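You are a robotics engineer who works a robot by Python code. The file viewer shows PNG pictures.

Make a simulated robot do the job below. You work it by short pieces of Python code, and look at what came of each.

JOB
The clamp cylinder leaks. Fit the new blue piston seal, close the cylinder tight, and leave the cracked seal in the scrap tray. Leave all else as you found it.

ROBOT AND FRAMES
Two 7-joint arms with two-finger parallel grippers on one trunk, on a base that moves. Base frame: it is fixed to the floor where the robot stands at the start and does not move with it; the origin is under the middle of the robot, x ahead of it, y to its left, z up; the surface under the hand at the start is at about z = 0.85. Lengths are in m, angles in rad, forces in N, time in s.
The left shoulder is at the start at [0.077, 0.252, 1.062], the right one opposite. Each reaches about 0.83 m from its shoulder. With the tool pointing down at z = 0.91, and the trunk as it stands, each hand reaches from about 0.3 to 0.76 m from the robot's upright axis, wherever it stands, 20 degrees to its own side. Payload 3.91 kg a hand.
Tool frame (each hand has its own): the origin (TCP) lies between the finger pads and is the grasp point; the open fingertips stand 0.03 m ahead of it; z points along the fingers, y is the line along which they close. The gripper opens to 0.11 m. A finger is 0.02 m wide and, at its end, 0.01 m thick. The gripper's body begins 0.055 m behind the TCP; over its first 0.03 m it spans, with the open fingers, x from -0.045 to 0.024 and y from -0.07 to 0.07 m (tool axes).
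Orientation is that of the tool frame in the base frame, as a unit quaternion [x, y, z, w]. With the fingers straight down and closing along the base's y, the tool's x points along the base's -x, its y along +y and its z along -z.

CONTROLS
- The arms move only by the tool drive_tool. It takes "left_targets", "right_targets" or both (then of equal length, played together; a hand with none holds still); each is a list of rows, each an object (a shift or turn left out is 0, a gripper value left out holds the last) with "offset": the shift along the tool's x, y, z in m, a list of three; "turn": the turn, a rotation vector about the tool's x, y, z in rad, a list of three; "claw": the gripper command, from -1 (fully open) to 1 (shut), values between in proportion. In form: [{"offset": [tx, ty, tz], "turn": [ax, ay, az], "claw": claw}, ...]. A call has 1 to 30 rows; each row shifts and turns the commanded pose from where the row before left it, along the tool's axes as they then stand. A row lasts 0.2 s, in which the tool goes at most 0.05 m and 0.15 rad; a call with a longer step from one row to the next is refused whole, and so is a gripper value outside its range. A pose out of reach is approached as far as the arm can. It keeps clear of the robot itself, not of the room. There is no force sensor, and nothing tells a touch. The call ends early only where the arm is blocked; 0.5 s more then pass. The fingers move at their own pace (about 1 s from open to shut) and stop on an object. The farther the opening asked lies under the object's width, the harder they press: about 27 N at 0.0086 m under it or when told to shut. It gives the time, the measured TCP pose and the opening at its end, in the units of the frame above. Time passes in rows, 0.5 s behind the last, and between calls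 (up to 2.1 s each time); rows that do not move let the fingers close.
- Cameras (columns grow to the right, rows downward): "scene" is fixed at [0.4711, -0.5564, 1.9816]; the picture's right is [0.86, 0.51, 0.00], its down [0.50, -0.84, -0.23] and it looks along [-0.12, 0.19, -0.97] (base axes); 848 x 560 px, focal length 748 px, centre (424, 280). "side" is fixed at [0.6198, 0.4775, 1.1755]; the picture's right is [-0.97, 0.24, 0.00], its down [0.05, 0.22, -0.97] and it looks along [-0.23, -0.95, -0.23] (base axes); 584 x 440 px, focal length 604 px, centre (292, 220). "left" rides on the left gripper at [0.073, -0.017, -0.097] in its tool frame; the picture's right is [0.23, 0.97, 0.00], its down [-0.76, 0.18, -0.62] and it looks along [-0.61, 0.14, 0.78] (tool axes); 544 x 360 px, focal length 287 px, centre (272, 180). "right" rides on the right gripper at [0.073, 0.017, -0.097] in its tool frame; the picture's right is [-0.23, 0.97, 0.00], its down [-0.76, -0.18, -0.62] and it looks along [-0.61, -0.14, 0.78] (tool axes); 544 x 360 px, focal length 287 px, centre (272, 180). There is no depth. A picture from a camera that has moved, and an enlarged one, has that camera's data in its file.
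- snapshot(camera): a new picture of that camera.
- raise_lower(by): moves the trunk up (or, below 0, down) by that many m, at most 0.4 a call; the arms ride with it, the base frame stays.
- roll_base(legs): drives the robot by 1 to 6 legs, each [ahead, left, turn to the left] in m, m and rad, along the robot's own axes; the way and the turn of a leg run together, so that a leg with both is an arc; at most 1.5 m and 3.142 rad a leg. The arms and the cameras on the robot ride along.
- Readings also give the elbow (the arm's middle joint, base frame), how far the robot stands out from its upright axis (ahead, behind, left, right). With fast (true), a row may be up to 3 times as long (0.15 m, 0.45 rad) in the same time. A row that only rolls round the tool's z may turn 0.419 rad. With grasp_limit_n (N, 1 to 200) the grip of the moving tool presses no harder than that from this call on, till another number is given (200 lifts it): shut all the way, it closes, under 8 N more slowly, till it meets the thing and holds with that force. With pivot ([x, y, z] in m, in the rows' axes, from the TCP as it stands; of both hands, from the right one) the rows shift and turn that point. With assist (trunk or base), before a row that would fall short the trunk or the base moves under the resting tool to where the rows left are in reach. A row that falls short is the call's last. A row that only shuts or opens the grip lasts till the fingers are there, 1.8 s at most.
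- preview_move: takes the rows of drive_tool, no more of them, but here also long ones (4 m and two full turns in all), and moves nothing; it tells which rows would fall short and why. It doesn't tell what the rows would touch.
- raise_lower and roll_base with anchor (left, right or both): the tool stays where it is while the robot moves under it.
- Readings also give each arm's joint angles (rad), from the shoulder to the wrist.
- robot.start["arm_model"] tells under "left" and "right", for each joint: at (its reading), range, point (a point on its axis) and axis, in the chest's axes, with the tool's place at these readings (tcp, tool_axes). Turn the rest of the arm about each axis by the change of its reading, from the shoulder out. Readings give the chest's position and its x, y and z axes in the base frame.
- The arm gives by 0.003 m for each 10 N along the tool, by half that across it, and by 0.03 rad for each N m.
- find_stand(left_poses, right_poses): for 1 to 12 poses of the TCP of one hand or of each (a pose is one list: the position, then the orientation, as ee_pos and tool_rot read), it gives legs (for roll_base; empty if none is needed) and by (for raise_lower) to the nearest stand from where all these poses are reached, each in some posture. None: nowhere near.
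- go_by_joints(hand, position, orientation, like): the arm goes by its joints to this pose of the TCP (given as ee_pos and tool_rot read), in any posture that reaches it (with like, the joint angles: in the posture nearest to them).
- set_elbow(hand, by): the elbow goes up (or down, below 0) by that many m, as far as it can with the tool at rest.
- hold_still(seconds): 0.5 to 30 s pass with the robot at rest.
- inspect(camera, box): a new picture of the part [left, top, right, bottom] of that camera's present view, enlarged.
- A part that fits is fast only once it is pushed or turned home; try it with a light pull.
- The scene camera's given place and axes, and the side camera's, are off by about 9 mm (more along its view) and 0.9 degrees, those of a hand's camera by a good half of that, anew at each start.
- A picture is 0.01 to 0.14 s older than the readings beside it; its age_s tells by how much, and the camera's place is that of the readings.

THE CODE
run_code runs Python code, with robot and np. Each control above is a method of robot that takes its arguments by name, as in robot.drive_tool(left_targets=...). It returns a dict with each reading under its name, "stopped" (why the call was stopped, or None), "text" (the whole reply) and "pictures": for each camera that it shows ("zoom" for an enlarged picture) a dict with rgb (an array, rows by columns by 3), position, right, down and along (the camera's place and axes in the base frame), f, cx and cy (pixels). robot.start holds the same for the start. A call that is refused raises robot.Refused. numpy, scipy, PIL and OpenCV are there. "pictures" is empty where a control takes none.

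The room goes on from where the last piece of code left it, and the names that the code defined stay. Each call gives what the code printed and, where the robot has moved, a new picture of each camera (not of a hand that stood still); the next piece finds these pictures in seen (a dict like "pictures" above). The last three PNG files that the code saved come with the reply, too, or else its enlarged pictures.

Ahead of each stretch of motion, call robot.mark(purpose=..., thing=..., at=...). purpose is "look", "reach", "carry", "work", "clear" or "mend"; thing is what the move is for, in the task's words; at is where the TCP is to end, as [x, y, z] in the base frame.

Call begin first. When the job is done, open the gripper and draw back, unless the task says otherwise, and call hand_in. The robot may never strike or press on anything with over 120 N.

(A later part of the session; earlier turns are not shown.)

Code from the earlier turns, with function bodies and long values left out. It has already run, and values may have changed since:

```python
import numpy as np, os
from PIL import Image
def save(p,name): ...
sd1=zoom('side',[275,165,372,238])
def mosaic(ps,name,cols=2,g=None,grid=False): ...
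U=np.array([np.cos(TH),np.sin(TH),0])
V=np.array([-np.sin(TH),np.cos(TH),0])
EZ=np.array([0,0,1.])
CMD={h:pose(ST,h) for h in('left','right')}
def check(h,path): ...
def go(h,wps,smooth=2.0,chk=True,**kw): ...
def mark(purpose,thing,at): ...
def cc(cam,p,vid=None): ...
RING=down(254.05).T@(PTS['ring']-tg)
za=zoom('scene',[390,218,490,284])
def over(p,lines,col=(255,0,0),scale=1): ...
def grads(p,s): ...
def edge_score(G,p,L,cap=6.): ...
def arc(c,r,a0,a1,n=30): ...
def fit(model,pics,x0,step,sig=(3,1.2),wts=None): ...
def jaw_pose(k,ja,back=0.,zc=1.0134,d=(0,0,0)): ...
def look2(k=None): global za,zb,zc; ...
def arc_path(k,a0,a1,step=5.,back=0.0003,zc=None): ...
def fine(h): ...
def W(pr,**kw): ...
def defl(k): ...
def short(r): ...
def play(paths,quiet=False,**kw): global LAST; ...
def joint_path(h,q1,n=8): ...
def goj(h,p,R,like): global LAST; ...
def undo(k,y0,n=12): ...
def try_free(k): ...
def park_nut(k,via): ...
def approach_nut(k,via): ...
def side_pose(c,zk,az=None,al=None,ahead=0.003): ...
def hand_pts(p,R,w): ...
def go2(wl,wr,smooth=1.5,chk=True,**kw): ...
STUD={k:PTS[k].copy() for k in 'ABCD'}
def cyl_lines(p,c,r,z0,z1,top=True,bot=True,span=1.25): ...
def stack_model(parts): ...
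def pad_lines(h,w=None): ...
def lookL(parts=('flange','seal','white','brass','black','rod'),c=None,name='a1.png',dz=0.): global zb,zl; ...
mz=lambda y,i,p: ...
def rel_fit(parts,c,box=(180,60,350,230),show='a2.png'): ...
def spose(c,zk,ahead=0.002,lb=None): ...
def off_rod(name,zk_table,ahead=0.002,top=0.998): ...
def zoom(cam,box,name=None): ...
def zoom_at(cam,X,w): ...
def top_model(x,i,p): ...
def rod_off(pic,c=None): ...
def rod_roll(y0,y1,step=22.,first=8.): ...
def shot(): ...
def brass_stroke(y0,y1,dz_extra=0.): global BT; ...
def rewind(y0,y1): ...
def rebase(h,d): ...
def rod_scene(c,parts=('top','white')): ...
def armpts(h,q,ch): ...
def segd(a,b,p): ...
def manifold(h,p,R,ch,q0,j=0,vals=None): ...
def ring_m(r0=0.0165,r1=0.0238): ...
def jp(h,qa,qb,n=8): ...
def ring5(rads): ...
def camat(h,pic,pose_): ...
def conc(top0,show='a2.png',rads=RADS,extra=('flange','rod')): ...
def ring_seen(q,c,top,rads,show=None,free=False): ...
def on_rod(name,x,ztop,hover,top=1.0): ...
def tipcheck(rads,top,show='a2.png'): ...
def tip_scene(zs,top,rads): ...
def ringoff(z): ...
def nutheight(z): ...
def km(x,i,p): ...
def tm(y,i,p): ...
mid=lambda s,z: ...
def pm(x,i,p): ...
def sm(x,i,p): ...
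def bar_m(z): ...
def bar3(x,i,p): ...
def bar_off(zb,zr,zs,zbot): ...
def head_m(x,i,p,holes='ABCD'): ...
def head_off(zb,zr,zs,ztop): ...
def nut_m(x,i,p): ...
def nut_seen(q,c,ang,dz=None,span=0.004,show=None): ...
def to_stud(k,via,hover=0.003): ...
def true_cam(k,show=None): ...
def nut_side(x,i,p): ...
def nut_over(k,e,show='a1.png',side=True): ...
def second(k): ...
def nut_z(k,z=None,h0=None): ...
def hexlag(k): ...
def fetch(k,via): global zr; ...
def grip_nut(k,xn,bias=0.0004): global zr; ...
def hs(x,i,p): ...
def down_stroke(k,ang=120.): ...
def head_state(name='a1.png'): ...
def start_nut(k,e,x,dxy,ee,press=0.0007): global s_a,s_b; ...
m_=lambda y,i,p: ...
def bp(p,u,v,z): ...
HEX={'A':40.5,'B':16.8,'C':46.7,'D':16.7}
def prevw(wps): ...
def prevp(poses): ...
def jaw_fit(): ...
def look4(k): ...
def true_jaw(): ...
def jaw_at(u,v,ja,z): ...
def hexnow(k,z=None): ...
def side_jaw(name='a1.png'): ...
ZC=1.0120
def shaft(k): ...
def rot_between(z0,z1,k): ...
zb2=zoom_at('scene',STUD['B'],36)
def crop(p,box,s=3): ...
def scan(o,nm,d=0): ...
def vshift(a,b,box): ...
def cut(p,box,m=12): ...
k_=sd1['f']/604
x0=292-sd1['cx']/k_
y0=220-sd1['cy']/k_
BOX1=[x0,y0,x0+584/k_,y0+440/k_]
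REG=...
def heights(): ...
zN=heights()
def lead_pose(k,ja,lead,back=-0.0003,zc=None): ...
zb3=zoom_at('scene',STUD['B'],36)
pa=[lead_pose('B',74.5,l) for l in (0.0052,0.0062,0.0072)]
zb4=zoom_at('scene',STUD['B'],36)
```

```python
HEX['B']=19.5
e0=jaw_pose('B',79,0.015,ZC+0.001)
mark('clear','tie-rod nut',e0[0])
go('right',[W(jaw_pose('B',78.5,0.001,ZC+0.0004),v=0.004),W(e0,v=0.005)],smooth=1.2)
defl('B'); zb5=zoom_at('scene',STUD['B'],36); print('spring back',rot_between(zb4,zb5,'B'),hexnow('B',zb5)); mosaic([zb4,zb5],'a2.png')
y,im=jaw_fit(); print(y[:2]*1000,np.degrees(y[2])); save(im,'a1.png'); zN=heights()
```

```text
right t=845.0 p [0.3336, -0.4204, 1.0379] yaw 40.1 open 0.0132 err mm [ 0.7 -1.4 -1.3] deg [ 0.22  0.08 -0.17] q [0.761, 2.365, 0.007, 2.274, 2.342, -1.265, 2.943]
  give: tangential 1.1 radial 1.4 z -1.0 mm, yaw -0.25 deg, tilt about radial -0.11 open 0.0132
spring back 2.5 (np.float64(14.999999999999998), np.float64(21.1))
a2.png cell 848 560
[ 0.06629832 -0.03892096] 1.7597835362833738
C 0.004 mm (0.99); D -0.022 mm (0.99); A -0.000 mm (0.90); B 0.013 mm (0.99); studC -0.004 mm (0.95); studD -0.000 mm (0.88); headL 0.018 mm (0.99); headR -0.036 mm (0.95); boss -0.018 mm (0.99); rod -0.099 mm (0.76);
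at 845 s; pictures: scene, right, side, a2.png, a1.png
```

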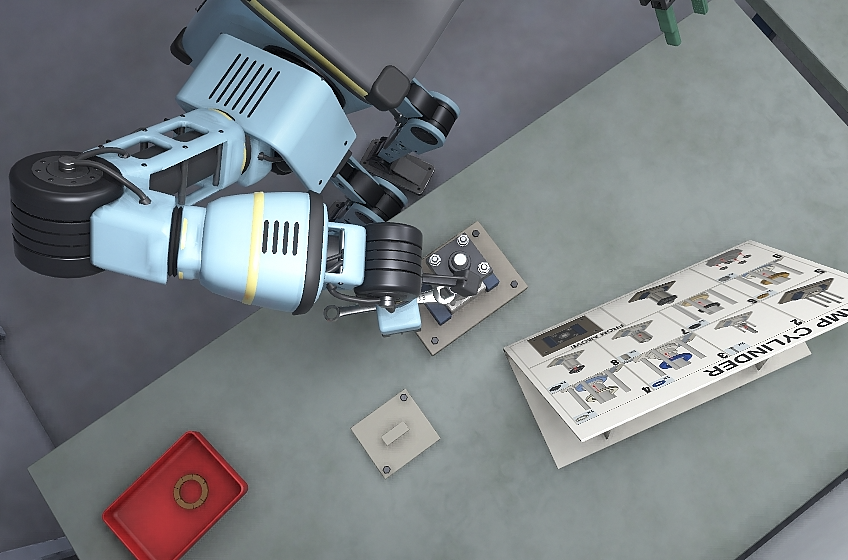

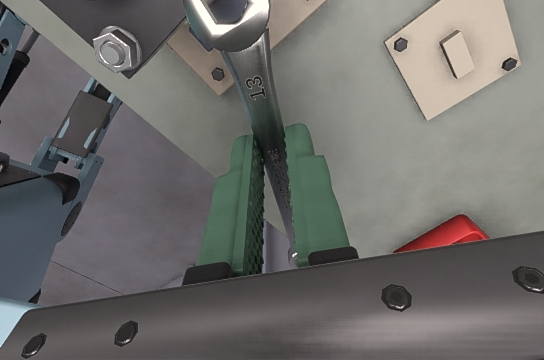

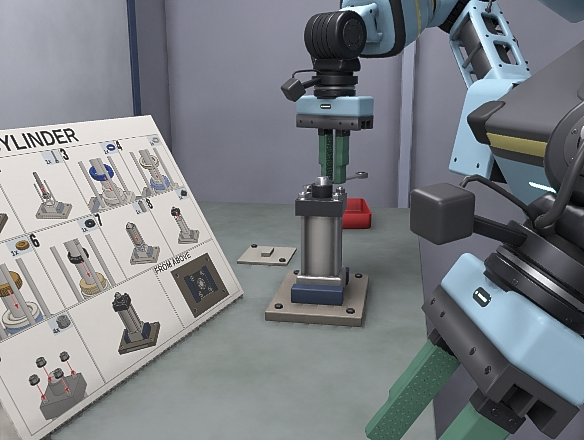

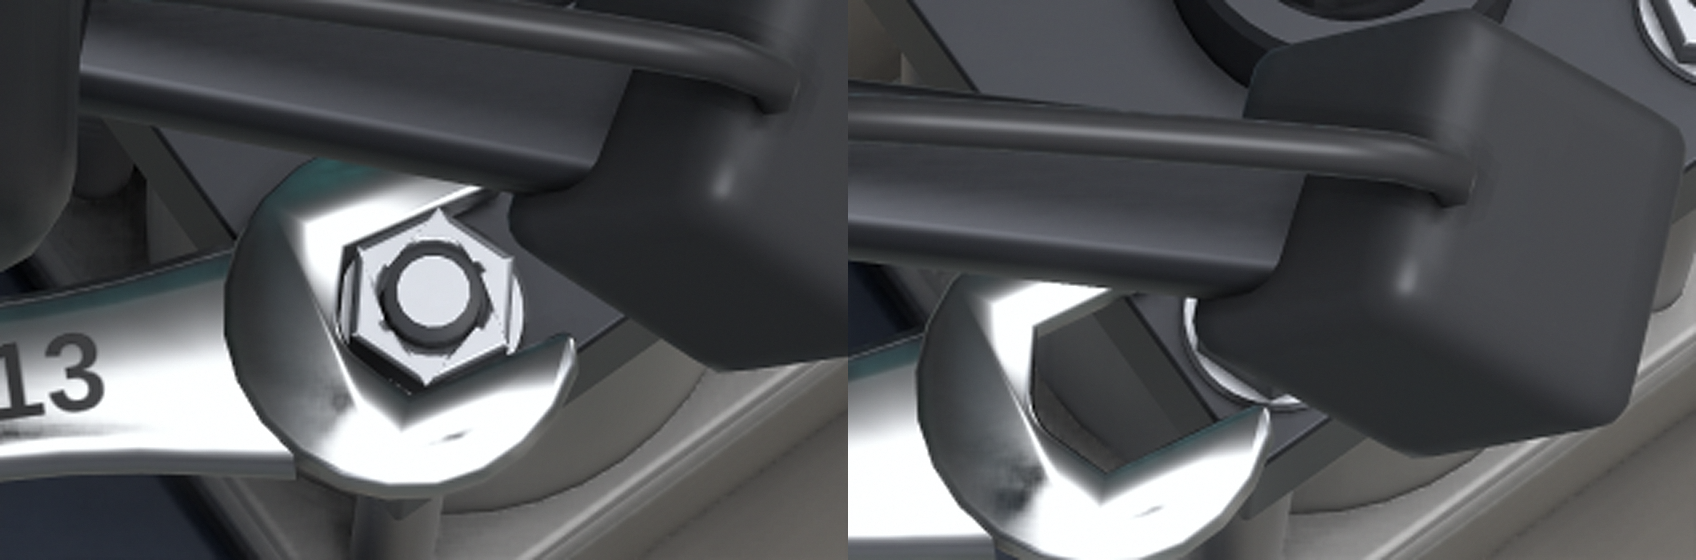

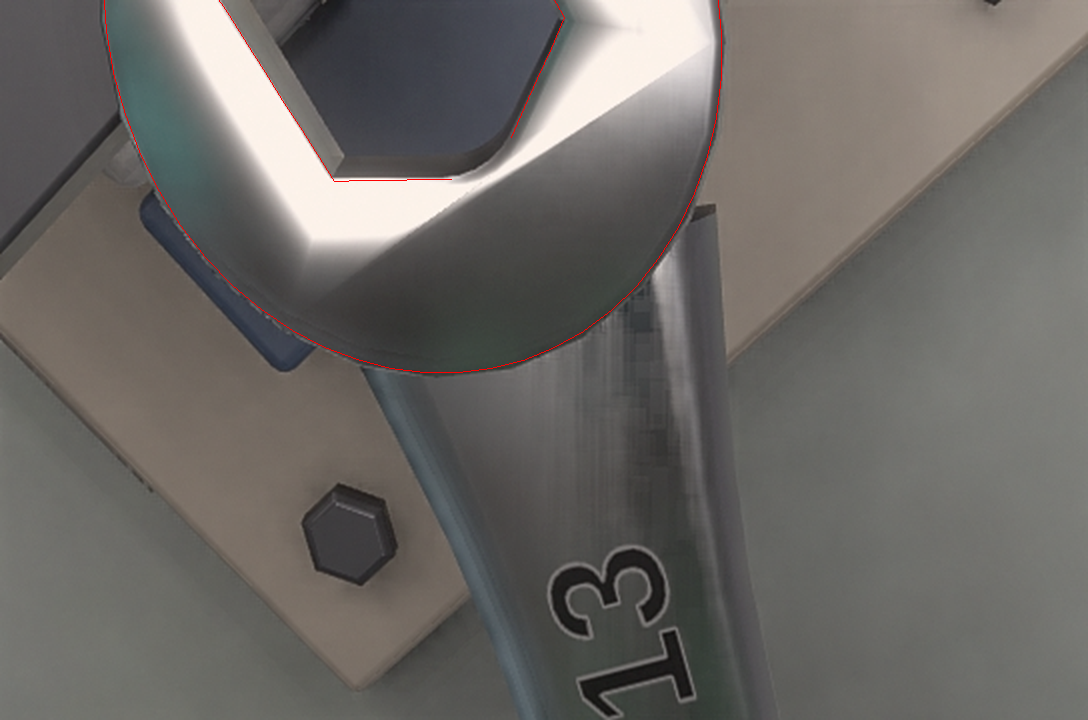

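```python
rebase('right',[0.0005,-0.0012,-0.0005])
e=jaw_pose('A',100.5,0.017,ZC)
print(prevp([jaw_pose('B',82,0.023,ZC+0.001),e,jaw_pose('A',100.5,0,ZC),jaw_pose('A',90,0,ZC),jaw_pose('A',84,0,ZC),jaw_pose('A',80,0,ZC),jaw_pose('A',76,0,ZC),jaw_pose('A',72,0,ZC)]))
mark('reach','tie-rod nut',jaw_pose('A',100.5,0,ZC)[0])
go('right',[W(jaw_pose('B',82,0.024,ZC+0.0015),v=0.008),W(jaw_pose('A',98,0.024,ZC+0.001),v=0.018),W(e,v=0.007)],smooth=1.5)
defl('A'); look2(); side_jaw('a2.png')
```

```text
every row is in reach
right t=846.7 p [0.3134, -0.4187, 1.038] yaw 61.8 open 0.0132 err mm [-0.4 -0.3 -0.2] deg [-0.1  -0.06  0.05] q [0.84, 2.262, 0.021, 2.334, 2.288, -1.354, 2.651]
  give: tangential -0.5 radial 0.6 z -0.6 mm, yaw -0.01 deg, tilt about radial 0.09 open 0.0132
at 847 s; pictures: scene, right, side, a1.png, a2.png
```

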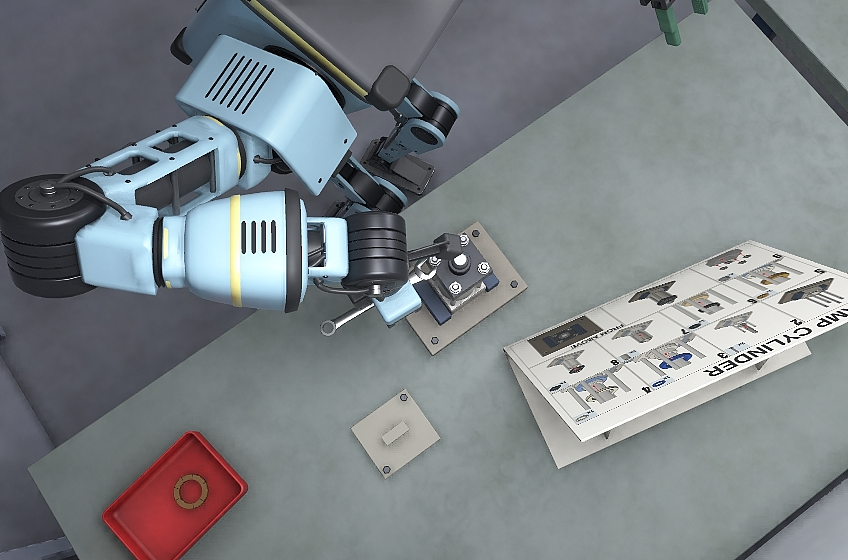

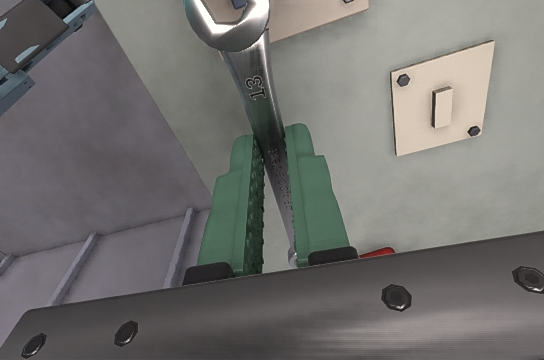

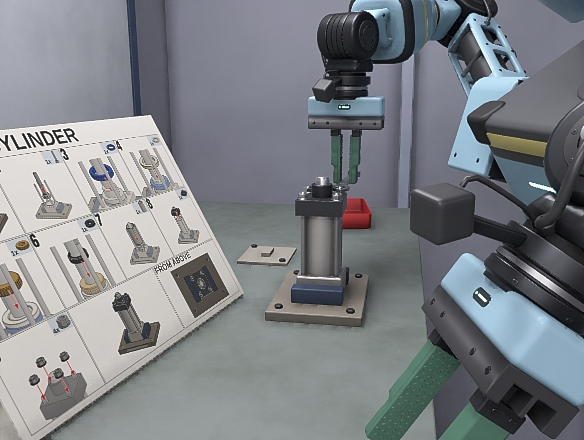

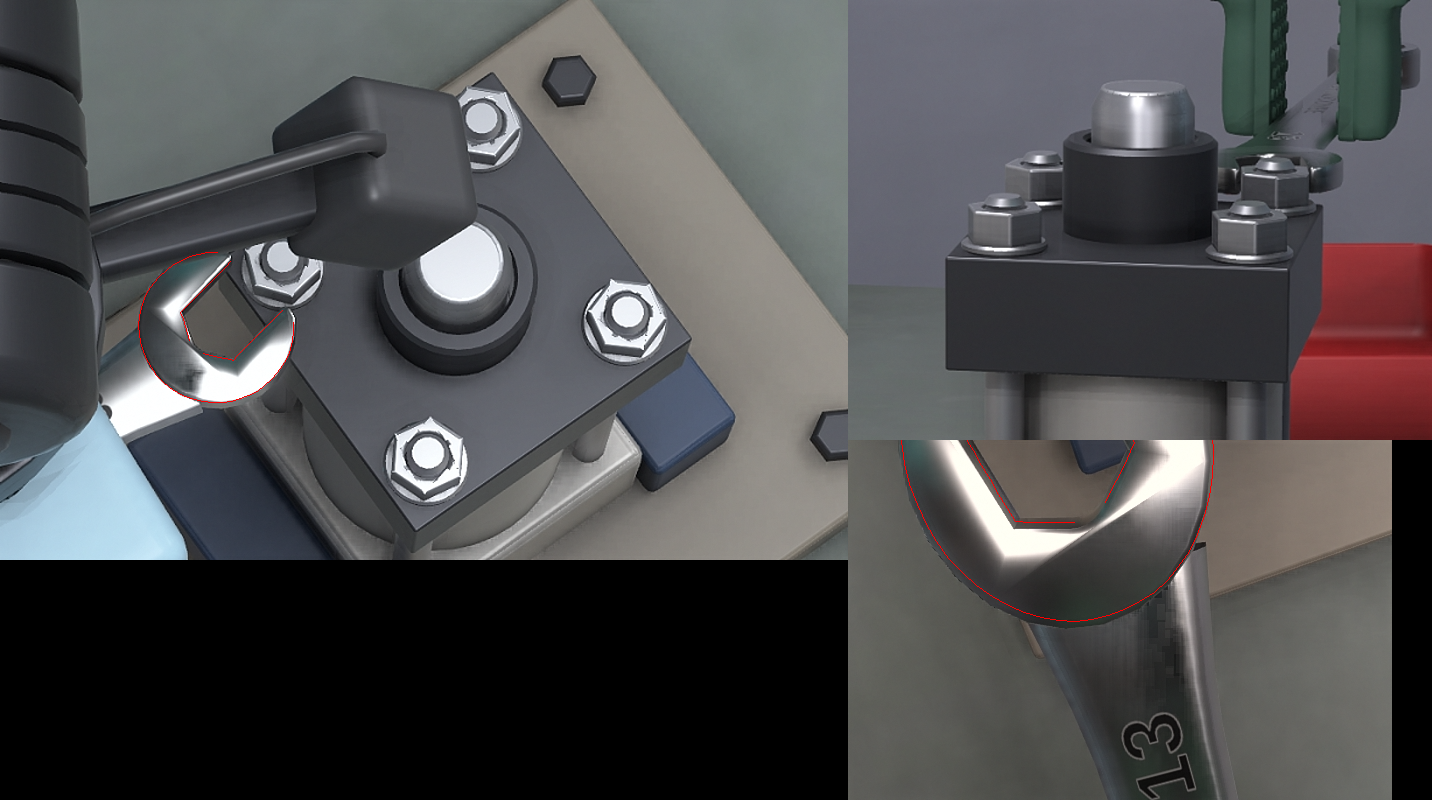

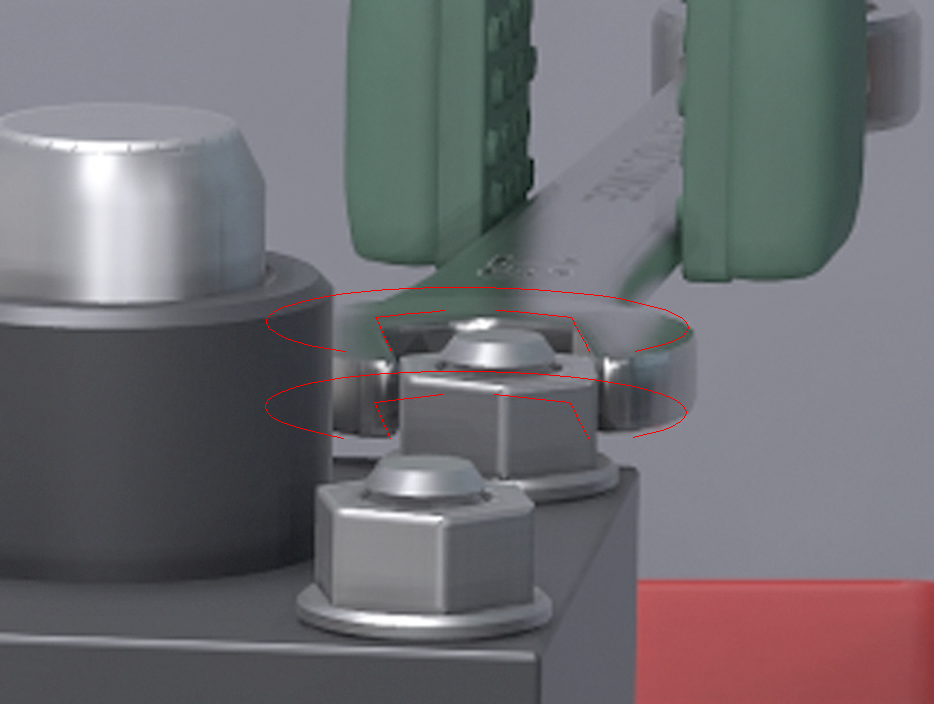

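```python
print('B',hexnow('B',za))
e=jaw_pose('A',100.5,-0.0006,ZC+0.0003)
go('right',[W(e,v=0.005)],smooth=1.2,quiet=True)
pb0,pr0=look4('A'); defl('A')
d,_=fine('right'); t,R=CMD['right']; rad=(t-STUD['A'])*[1,1,0]; rad/=np.linalg.norm(rad)
if d@rad<2.5:
    pa=arc_path('A',100.5,75.5,step=4.2,back=-0.0006,zc=ZC+0.0003)
    mark('work','tie-rod nut',pa[-1][0])
    play({'right':pa}); defl('A'); save(pr0,'a2.png'); pb1,pr1=look4('A'); za1=zoom_at('scene',STUD['A'],36); print(hexnow('A',za1)); save(za1,'a3.png')
```

```text
B (np.float64(17.5), np.float64(19.1))
a1.png cell 816 572
  give: tangential 0.1 radial 2.1 z -1.2 mm, yaw -0.23 deg, tilt about radial 0.16 open 0.0132
right t=849.7 p [0.2969, -0.3863, 1.0385] yaw 37.1 open 0.0132 err mm [ 0.  -2.1  0. ] deg [-0.54  0.18  0.29] q [0.833, 2.503, 0.009, 2.412, 2.461, -1.173, 3.009]
  give: tangential 1.7 radial 1.7 z -0.6 mm, yaw 0.26 deg, tilt about radial 0.34 open 0.0132
a1.png cell 816 572
(np.float64(20.0), np.float64(20.3))
at 850 s; pictures: scene, right, side, a2.png, a1.png, a3.png
```

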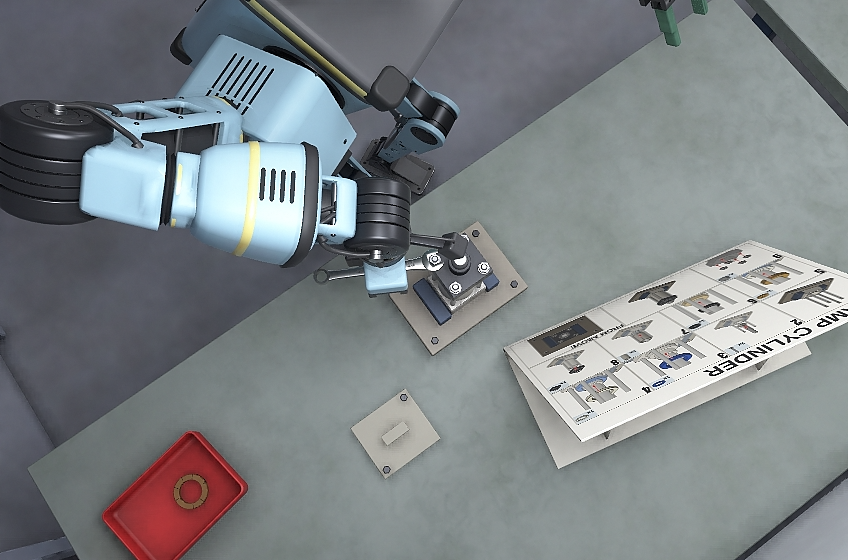

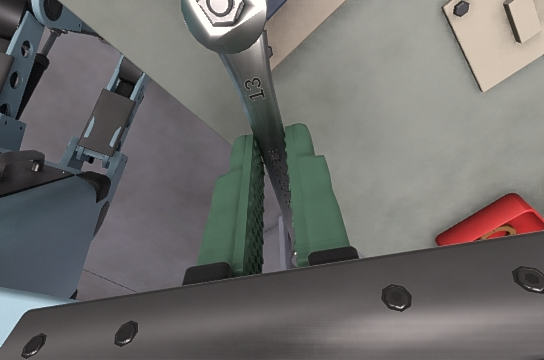

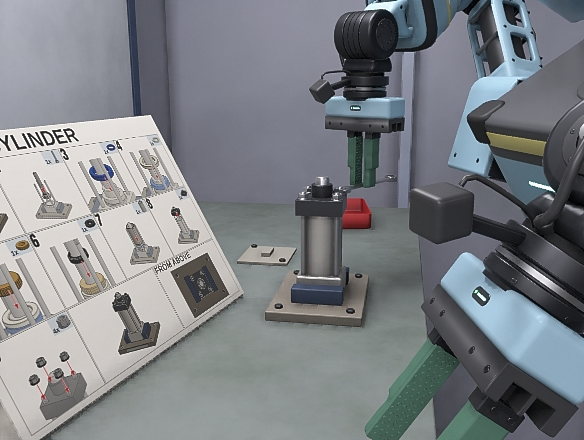

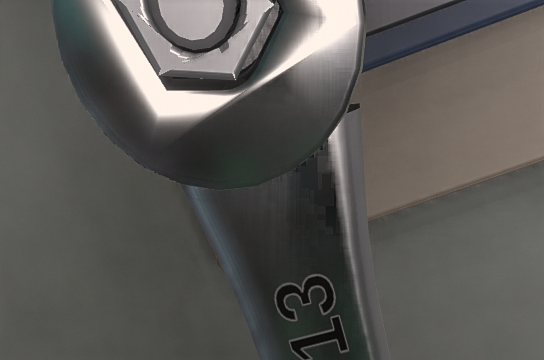

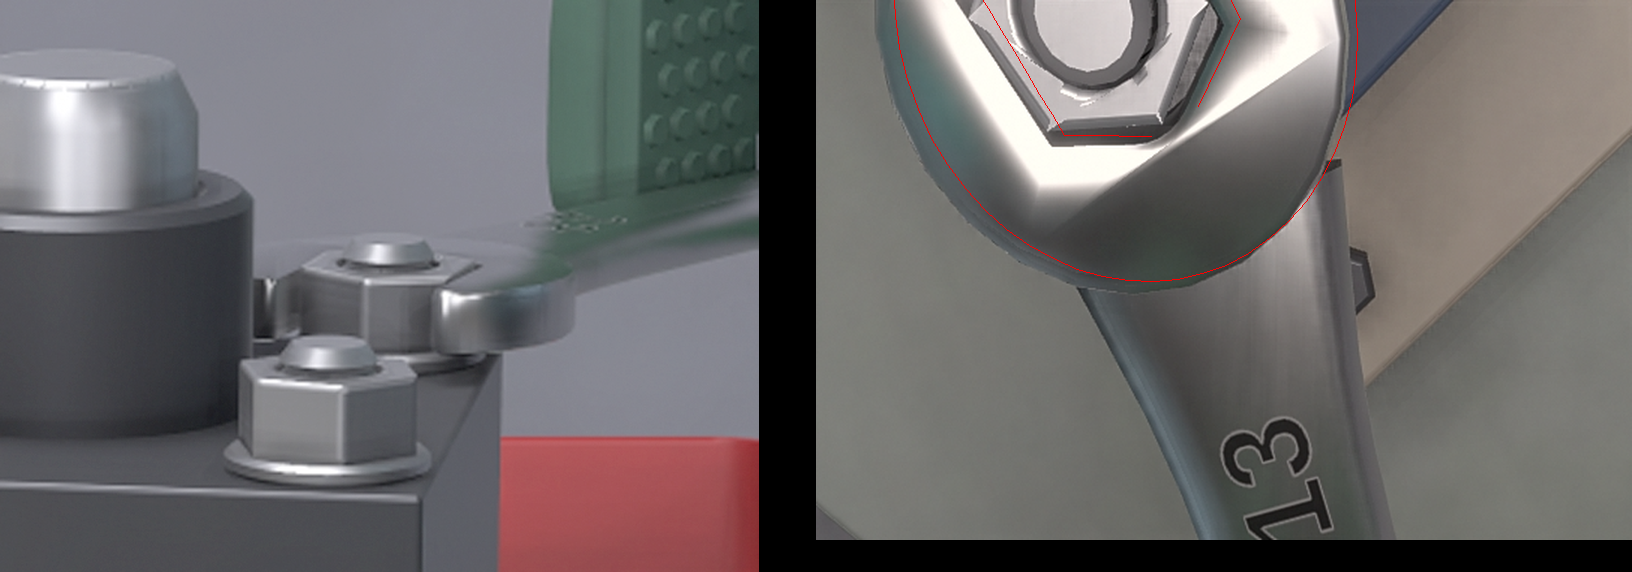

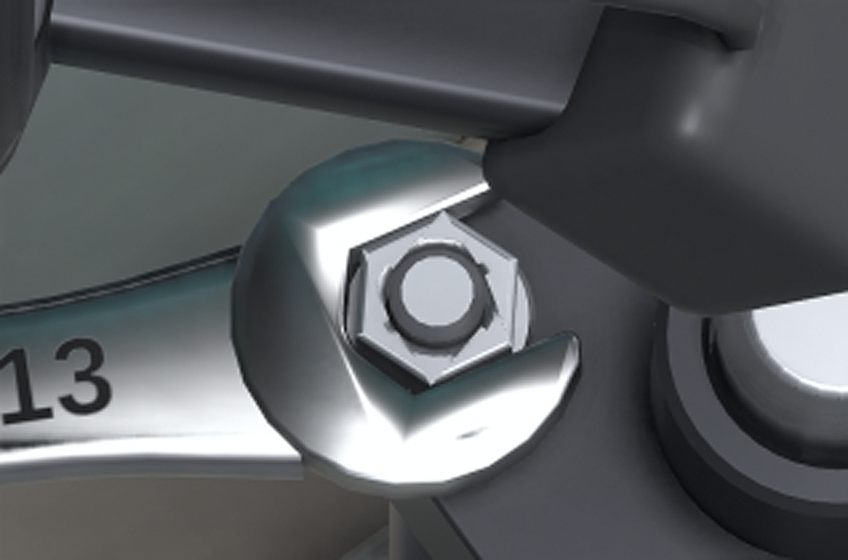

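```python
HEX['A']=20.3; HEX['B']=19.0
e=jaw_pose('A',140.3,-0.0006,ZC+0.0003)
mark('reach','tie-rod nut',e[0])
go('right',[W(jaw_pose('A',79.5,0.001,ZC+0.0003),v=0.004),W(jaw_pose('A',79.5,0.014,ZC+0.001),v=0.006),W(jaw_pose('A',86,0.020,ZC+0.0012),v=0.012),W(jaw_pose('A',110,0.020,ZC+0.0012),v=0.018),W(jaw_pose('A',135,0.020,ZC+0.001),v=0.018),W(jaw_pose('A',140.3,0.017,ZC+0.0003),v=0.007),W(jaw_pose('A',140.3,0.015,ZC+0.0003),v=0.005)],smooth=1.2)
defl('A'); look2()
```

```text
right t=852.9 p [0.3683, -0.4212, 1.0386] yaw 101.6 open 0.0132 err mm [ 1.3 -1.1  0.1] deg [ 0.27 -0.22  0.01] q [0.578, 2.187, 0.229, 2.173, 2.213, -1.401, 1.986]
  give: tangential 0.5 radial 0.7 z -0.4 mm, yaw -0.10 deg, tilt about radial 0.30 open 0.0132
at 853 s; pictures: scene, right, side, a1.png
```

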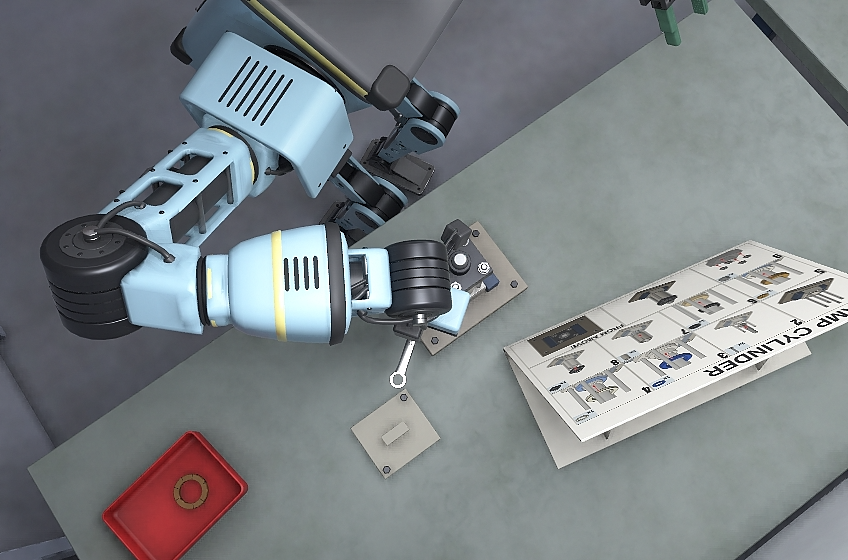

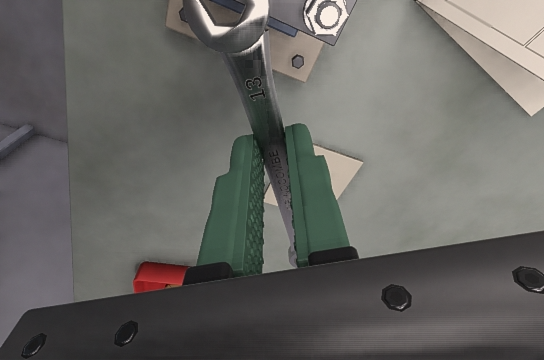

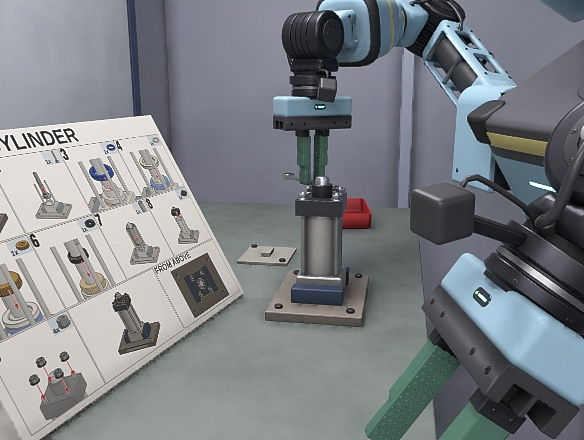

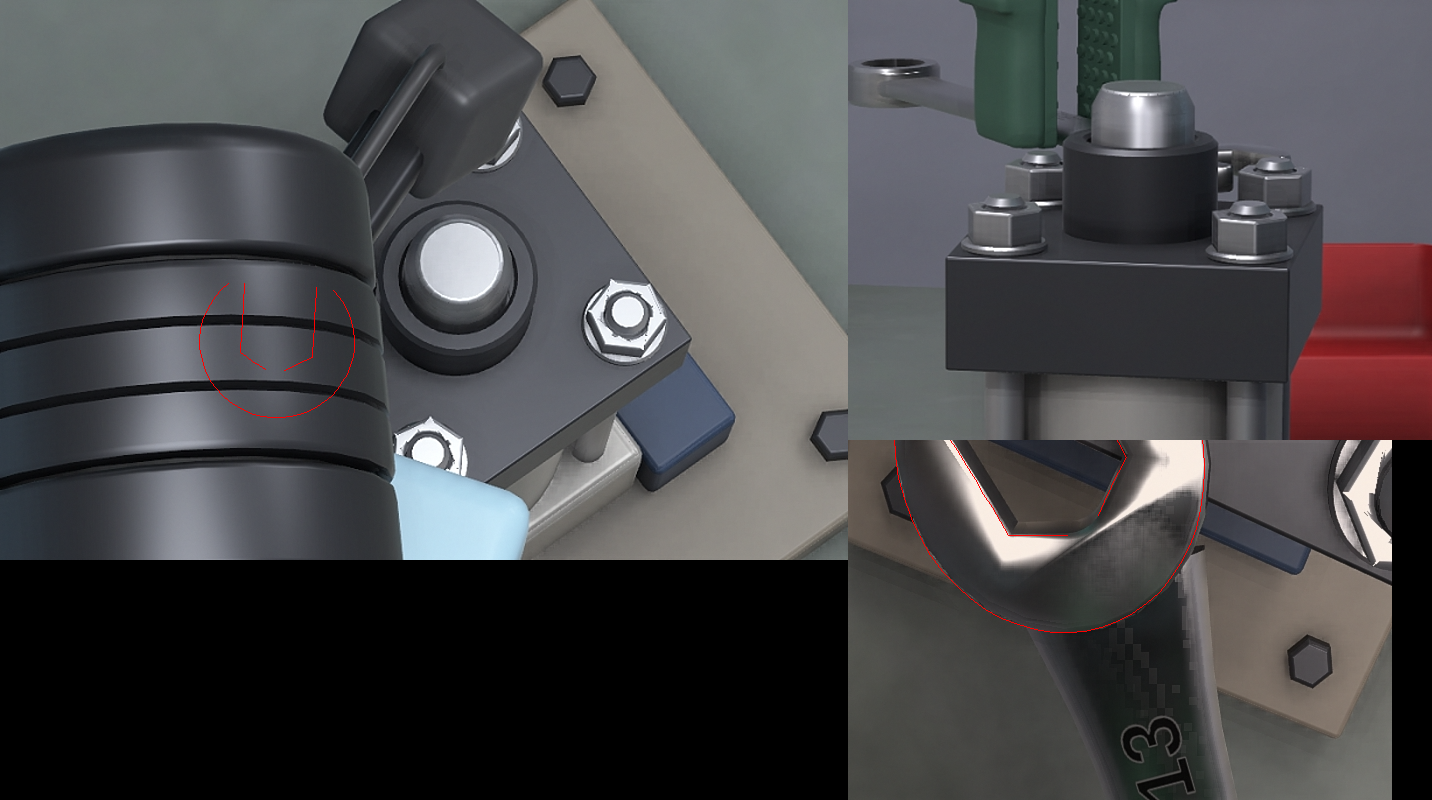

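```python
def shaft(k):
    t,R=CMD['right']; X=t+R@(RING+[0.0009,0,0.001]); z=zoom_at('scene',X,44); p=cc('scene',z); G=grads(p,3)
    mod=lambda y,i,p:[arc(np.r_[y,X[2]],0.0104,0,6.283),arc(np.r_[y,X[2]],0.0072,0,6.283)]
    d0=(X-STUD[k])*[1,1,0]; r0=d0/np.linalg.norm(d0); t0=np.cross(EZ,r0)
    best=max((sum(edge_score(G,p,L,3) for L in mod((X+a*t0+b*r0)[:2],0,p)),a,b) for a in np.arange(-0.01,0.0181,0.0007) for b in np.arange(-0.003,0.0031,0.0007))
    y=fit(mod,[p],(X+best[1]*t0+best[2]*r0)[:2],[0.0004,0.0004],sig=(3,2)); d=np.r_[y,0]-STUD[k]*[1,1,0]
    ja=(np.degrees(np.arctan2(d@V,d@U))-165.9)%360; print('  jaw at %.1f'%ja); return ja,over(p,mod(y,0,p))
def draw_to(k,a0,a1,l0,l1,step=4.,zc=None):
    n=max(2,int(np.ceil(abs(a1-a0)/step))); pa=[lead_pose(k,a,l,zc=zc) for a,l in zip(np.linspace(a0,a1,n+1)[1:],np.linspace(l0,l1,n+1)[1:])]
    assert check('right',pa)
    mark('work','tie-rod nut',pa[-1][0]); play({'right':pa},quiet=True); defl(k); return shaft(k)
go('right',[W(e,v=0.005)],smooth=1.2,quiet=True)
pb0,pr0=look4('A'); defl('A'); j0,i0=shaft('A')
d,_=fine('right'); t,R=CMD['right']; rad=(t-STUD['A'])*[1,1,0]; rad/=np.linalg.norm(rad)
if d@rad<2.8:
    j1,i1=draw_to('A',140.3,113,0.0,0.003); pb1,pr1=look4('A'); mosaic([i0,i1,pr0],'a2.png',cols=3)
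```

```text
a1.png cell 816 572
  give: tangential 0.7 radial 1.6 z -0.0 mm, yaw -0.31 deg, tilt about radial 0.38 open 0.0132
  jaw at 140.5
  give: tangential 5.5 radial 2.1 z -0.7 mm, yaw 0.25 deg, tilt about radial 0.87 open 0.0133
  jaw at 115.3
a1.png cell 816 572
a2.png cell 848 560
at 856 s; pictures: scene, right, side, a1.png
```

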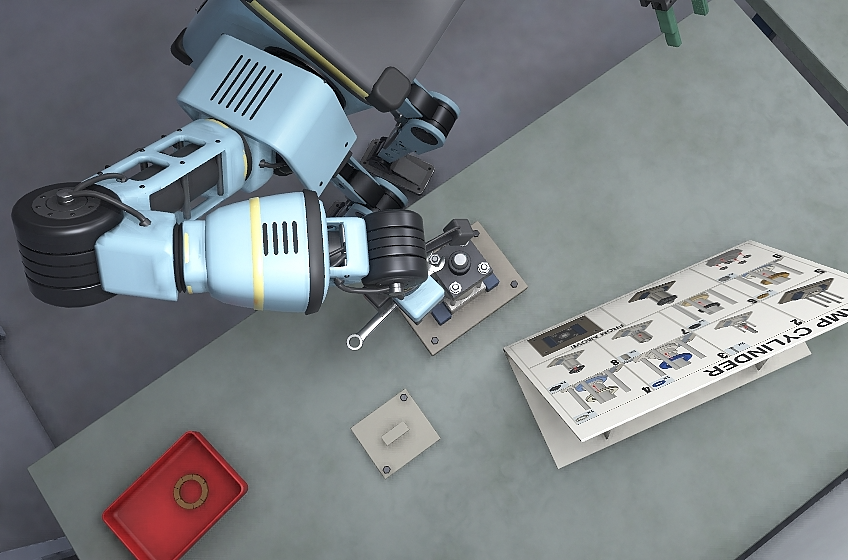

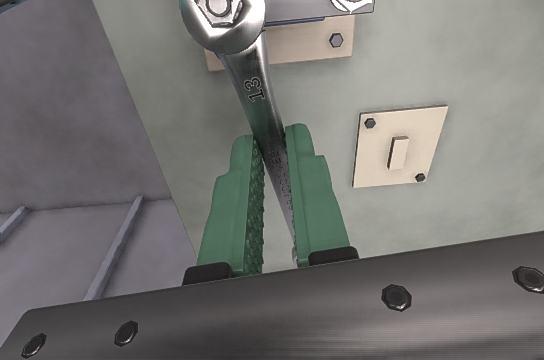

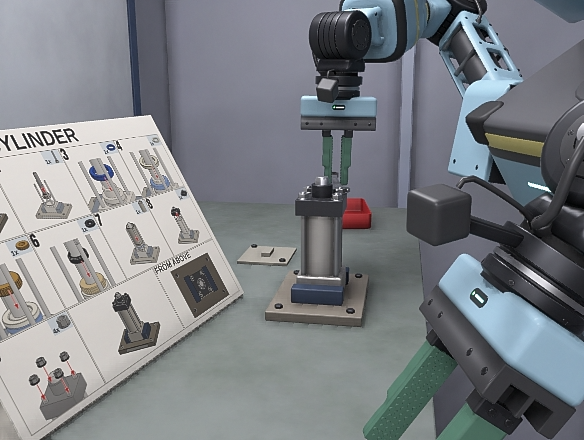

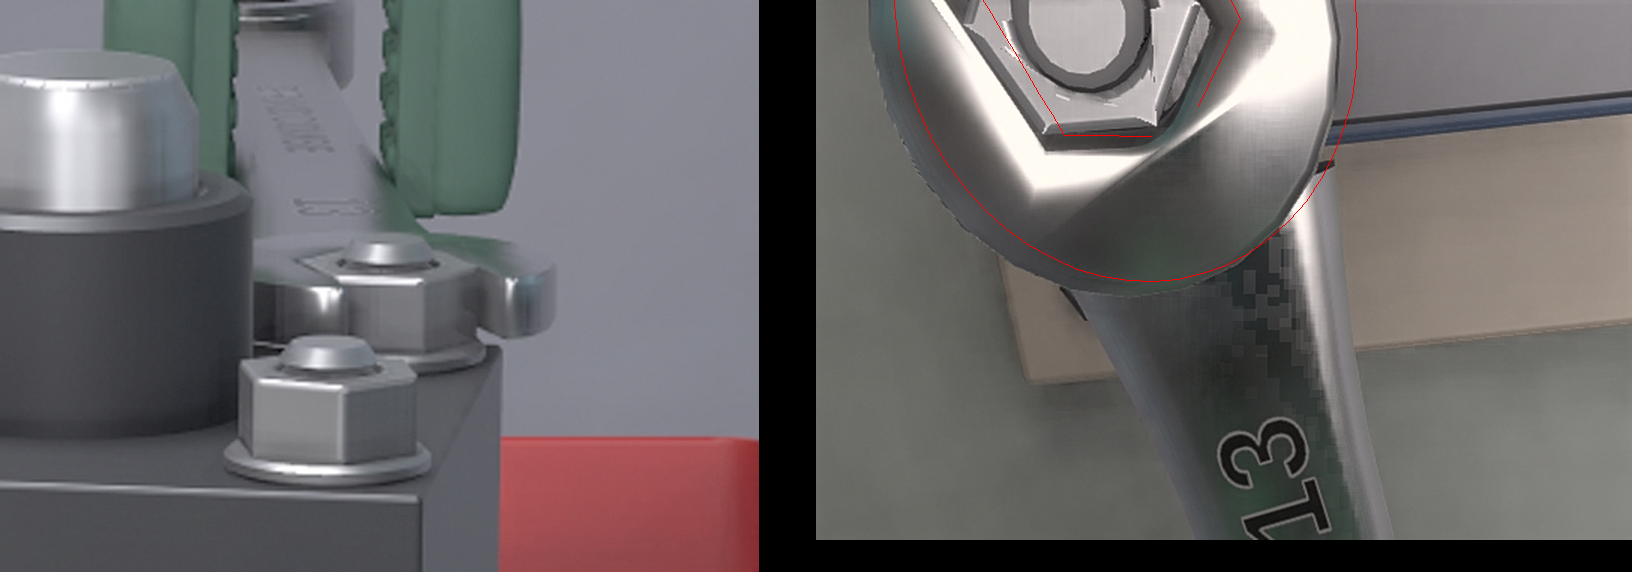

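```python
j2,i2=draw_to('A',113,102,0.003,0.005,step=3); pb2,pr2=look4('A'); za2=zoom_at('scene',STUD['A'],36); print(hexnow('A',za2)); mosaic([i2,za2],'a2.png')
```

```text
give: tangential 7.2 radial 0.5 z -1.5 mm, yaw 0.12 deg, tilt about radial 1.20 open 0.0133
  jaw at 104.1
a1.png cell 816 572
(np.float64(46.5), np.float64(46.9))
a2.png cell 848 560
at 857 s; pictures: scene, right, side, a1.png, a2.png
```

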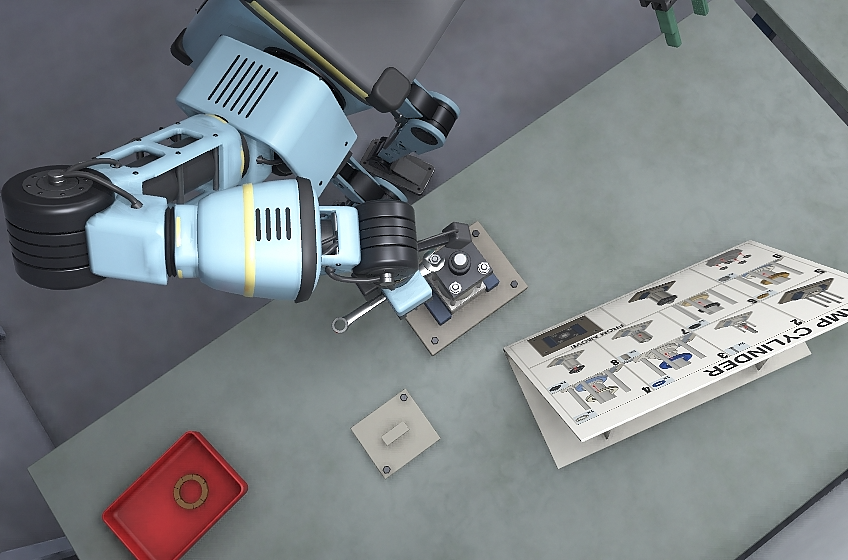

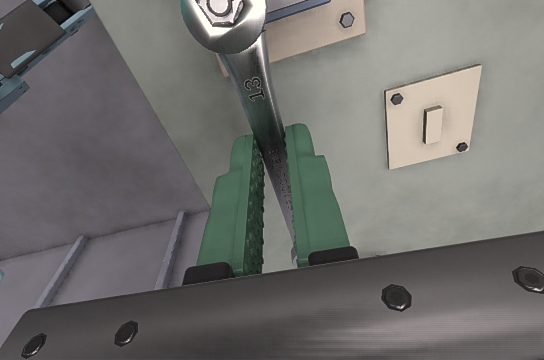

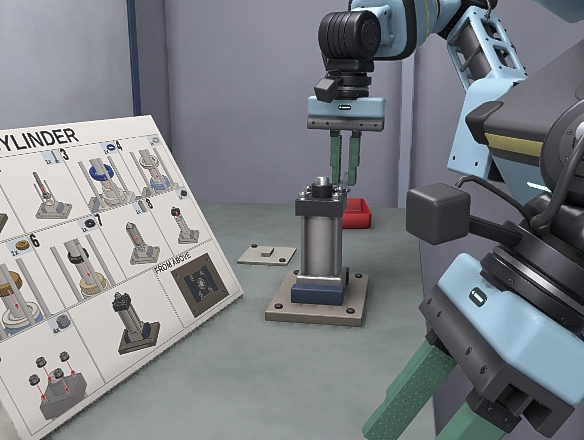

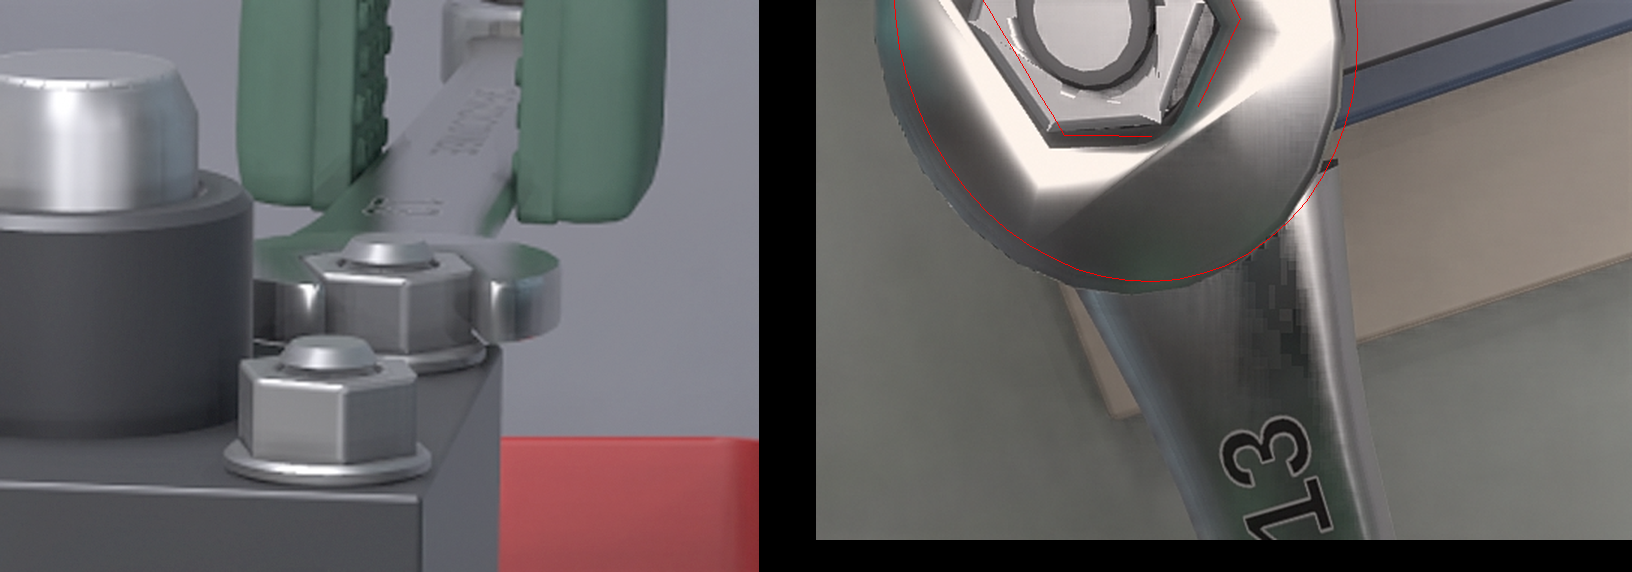

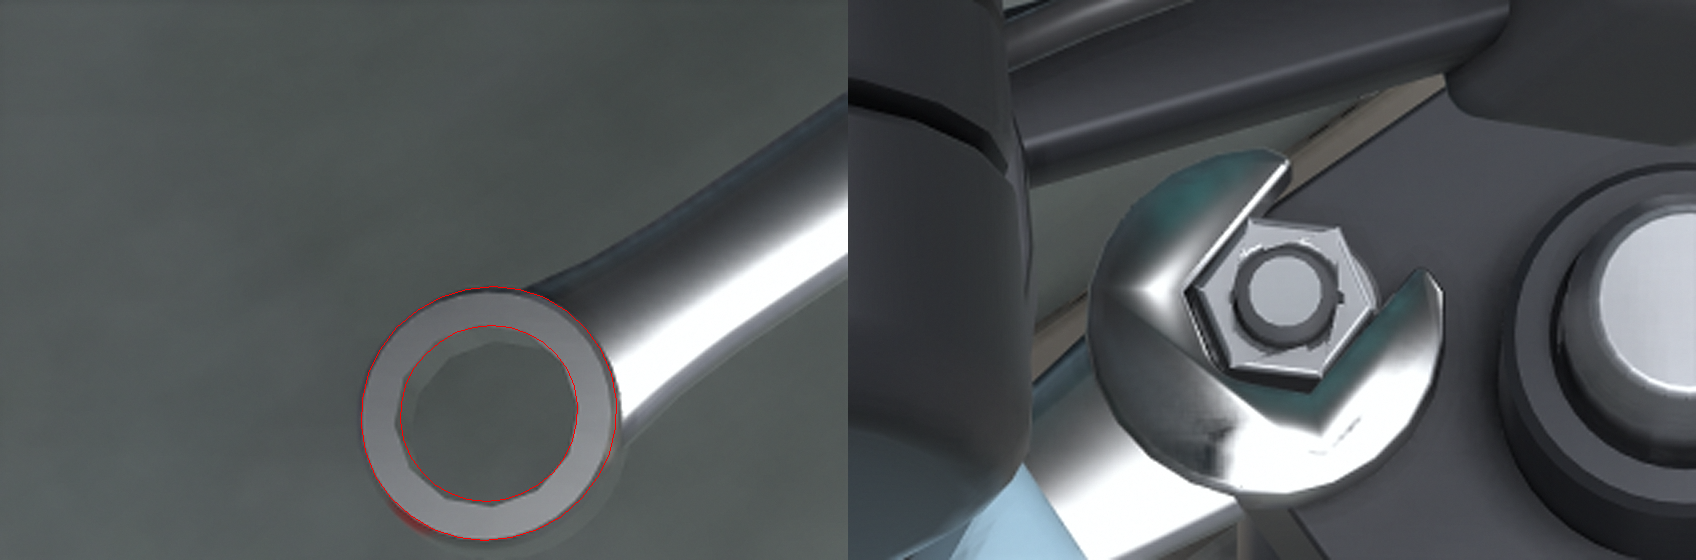

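```python
zM=heights()
for nm,box in REG.items():
    a,bx=cut(zN,box); b,_=cut(zM,box); print(nm,vshift(a,b,bx),end='; ')
Image.fromarray(np.vstack([crop(zN,(330,120,440,230),8),crop(zM,(330,120,440,230),8)])).save('a1.png')
```

```text
C 0.004 mm (0.99); D -0.027 mm (0.98); A -0.027 mm (0.91); B -0.004 mm (0.99); studC -0.004 mm (0.94); studD 0.013 mm (0.90); headL 0.031 mm (0.99); headR -0.031 mm (0.96); boss -0.018 mm (0.98); rod -0.067 mm (0.93); 
C (np.float64(0.0), np.float64(0.999)); D (np.float64(0.02), np.float64(0.999)); A (np.float64(0.08), np.float64(0.959)); B (np.float64(0.08), np.float64(0.998)); studC (np.float64(0.0), np.float64(0.999)); studD (np.float64(-0.12), np.float64(0.86)); headL (np.float64(-0.06), np.float64(0.992)); headR (np.float64(-0.02), np.float64(0.984)); boss (np.float64(0.0), np.float64(0.998)); rod (np.float64(-0.24), np.float64(0.755));
at 857 s; pictures: a1.png
```

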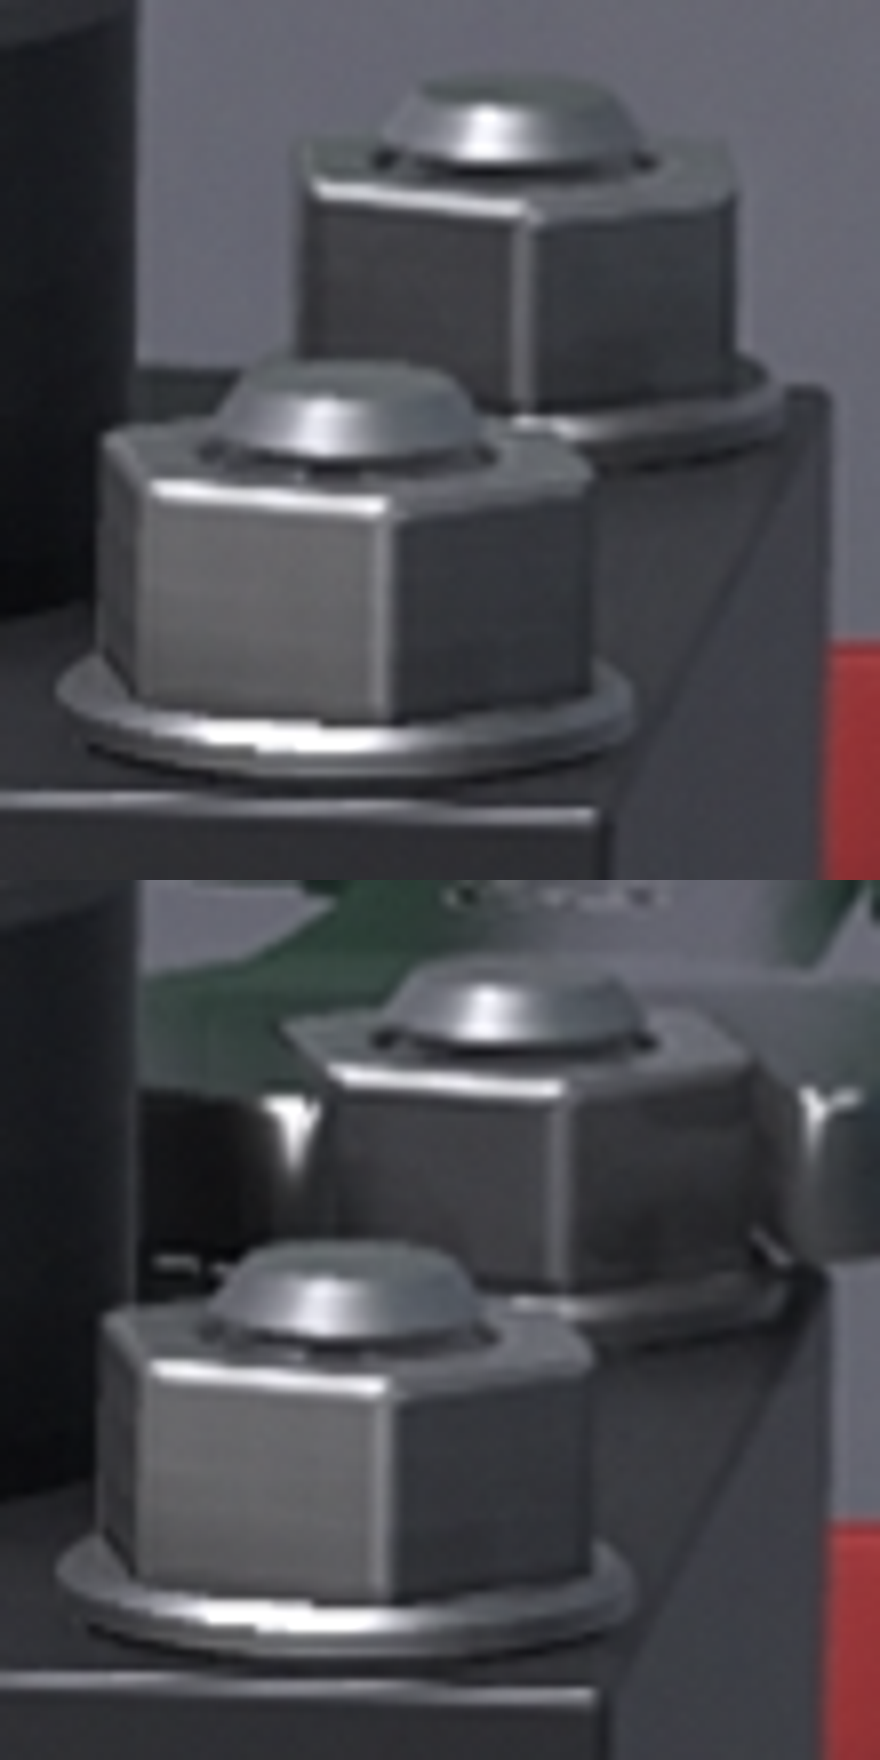

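```python
j3,i3=draw_to('A',102,88,0.005,0.0072,step=3); pb3,pr3=look4('A'); za3=zoom_at('scene',STUD['A'],36); print(hexnow('A',za3),rot_between(za2,za3,'A')); mosaic([i3,za3],'a2.png')
```

```text
give: tangential 8.8 radial 0.3 z -1.0 mm, yaw 0.15 deg, tilt about radial 1.31 open 0.0133
  jaw at 90.1
a1.png cell 816 572
(np.float64(32.0), np.float64(32.8)) -14.0
a2.png cell 848 560
at 858 s; pictures: scene, right, side, a1.png, a2.png
```

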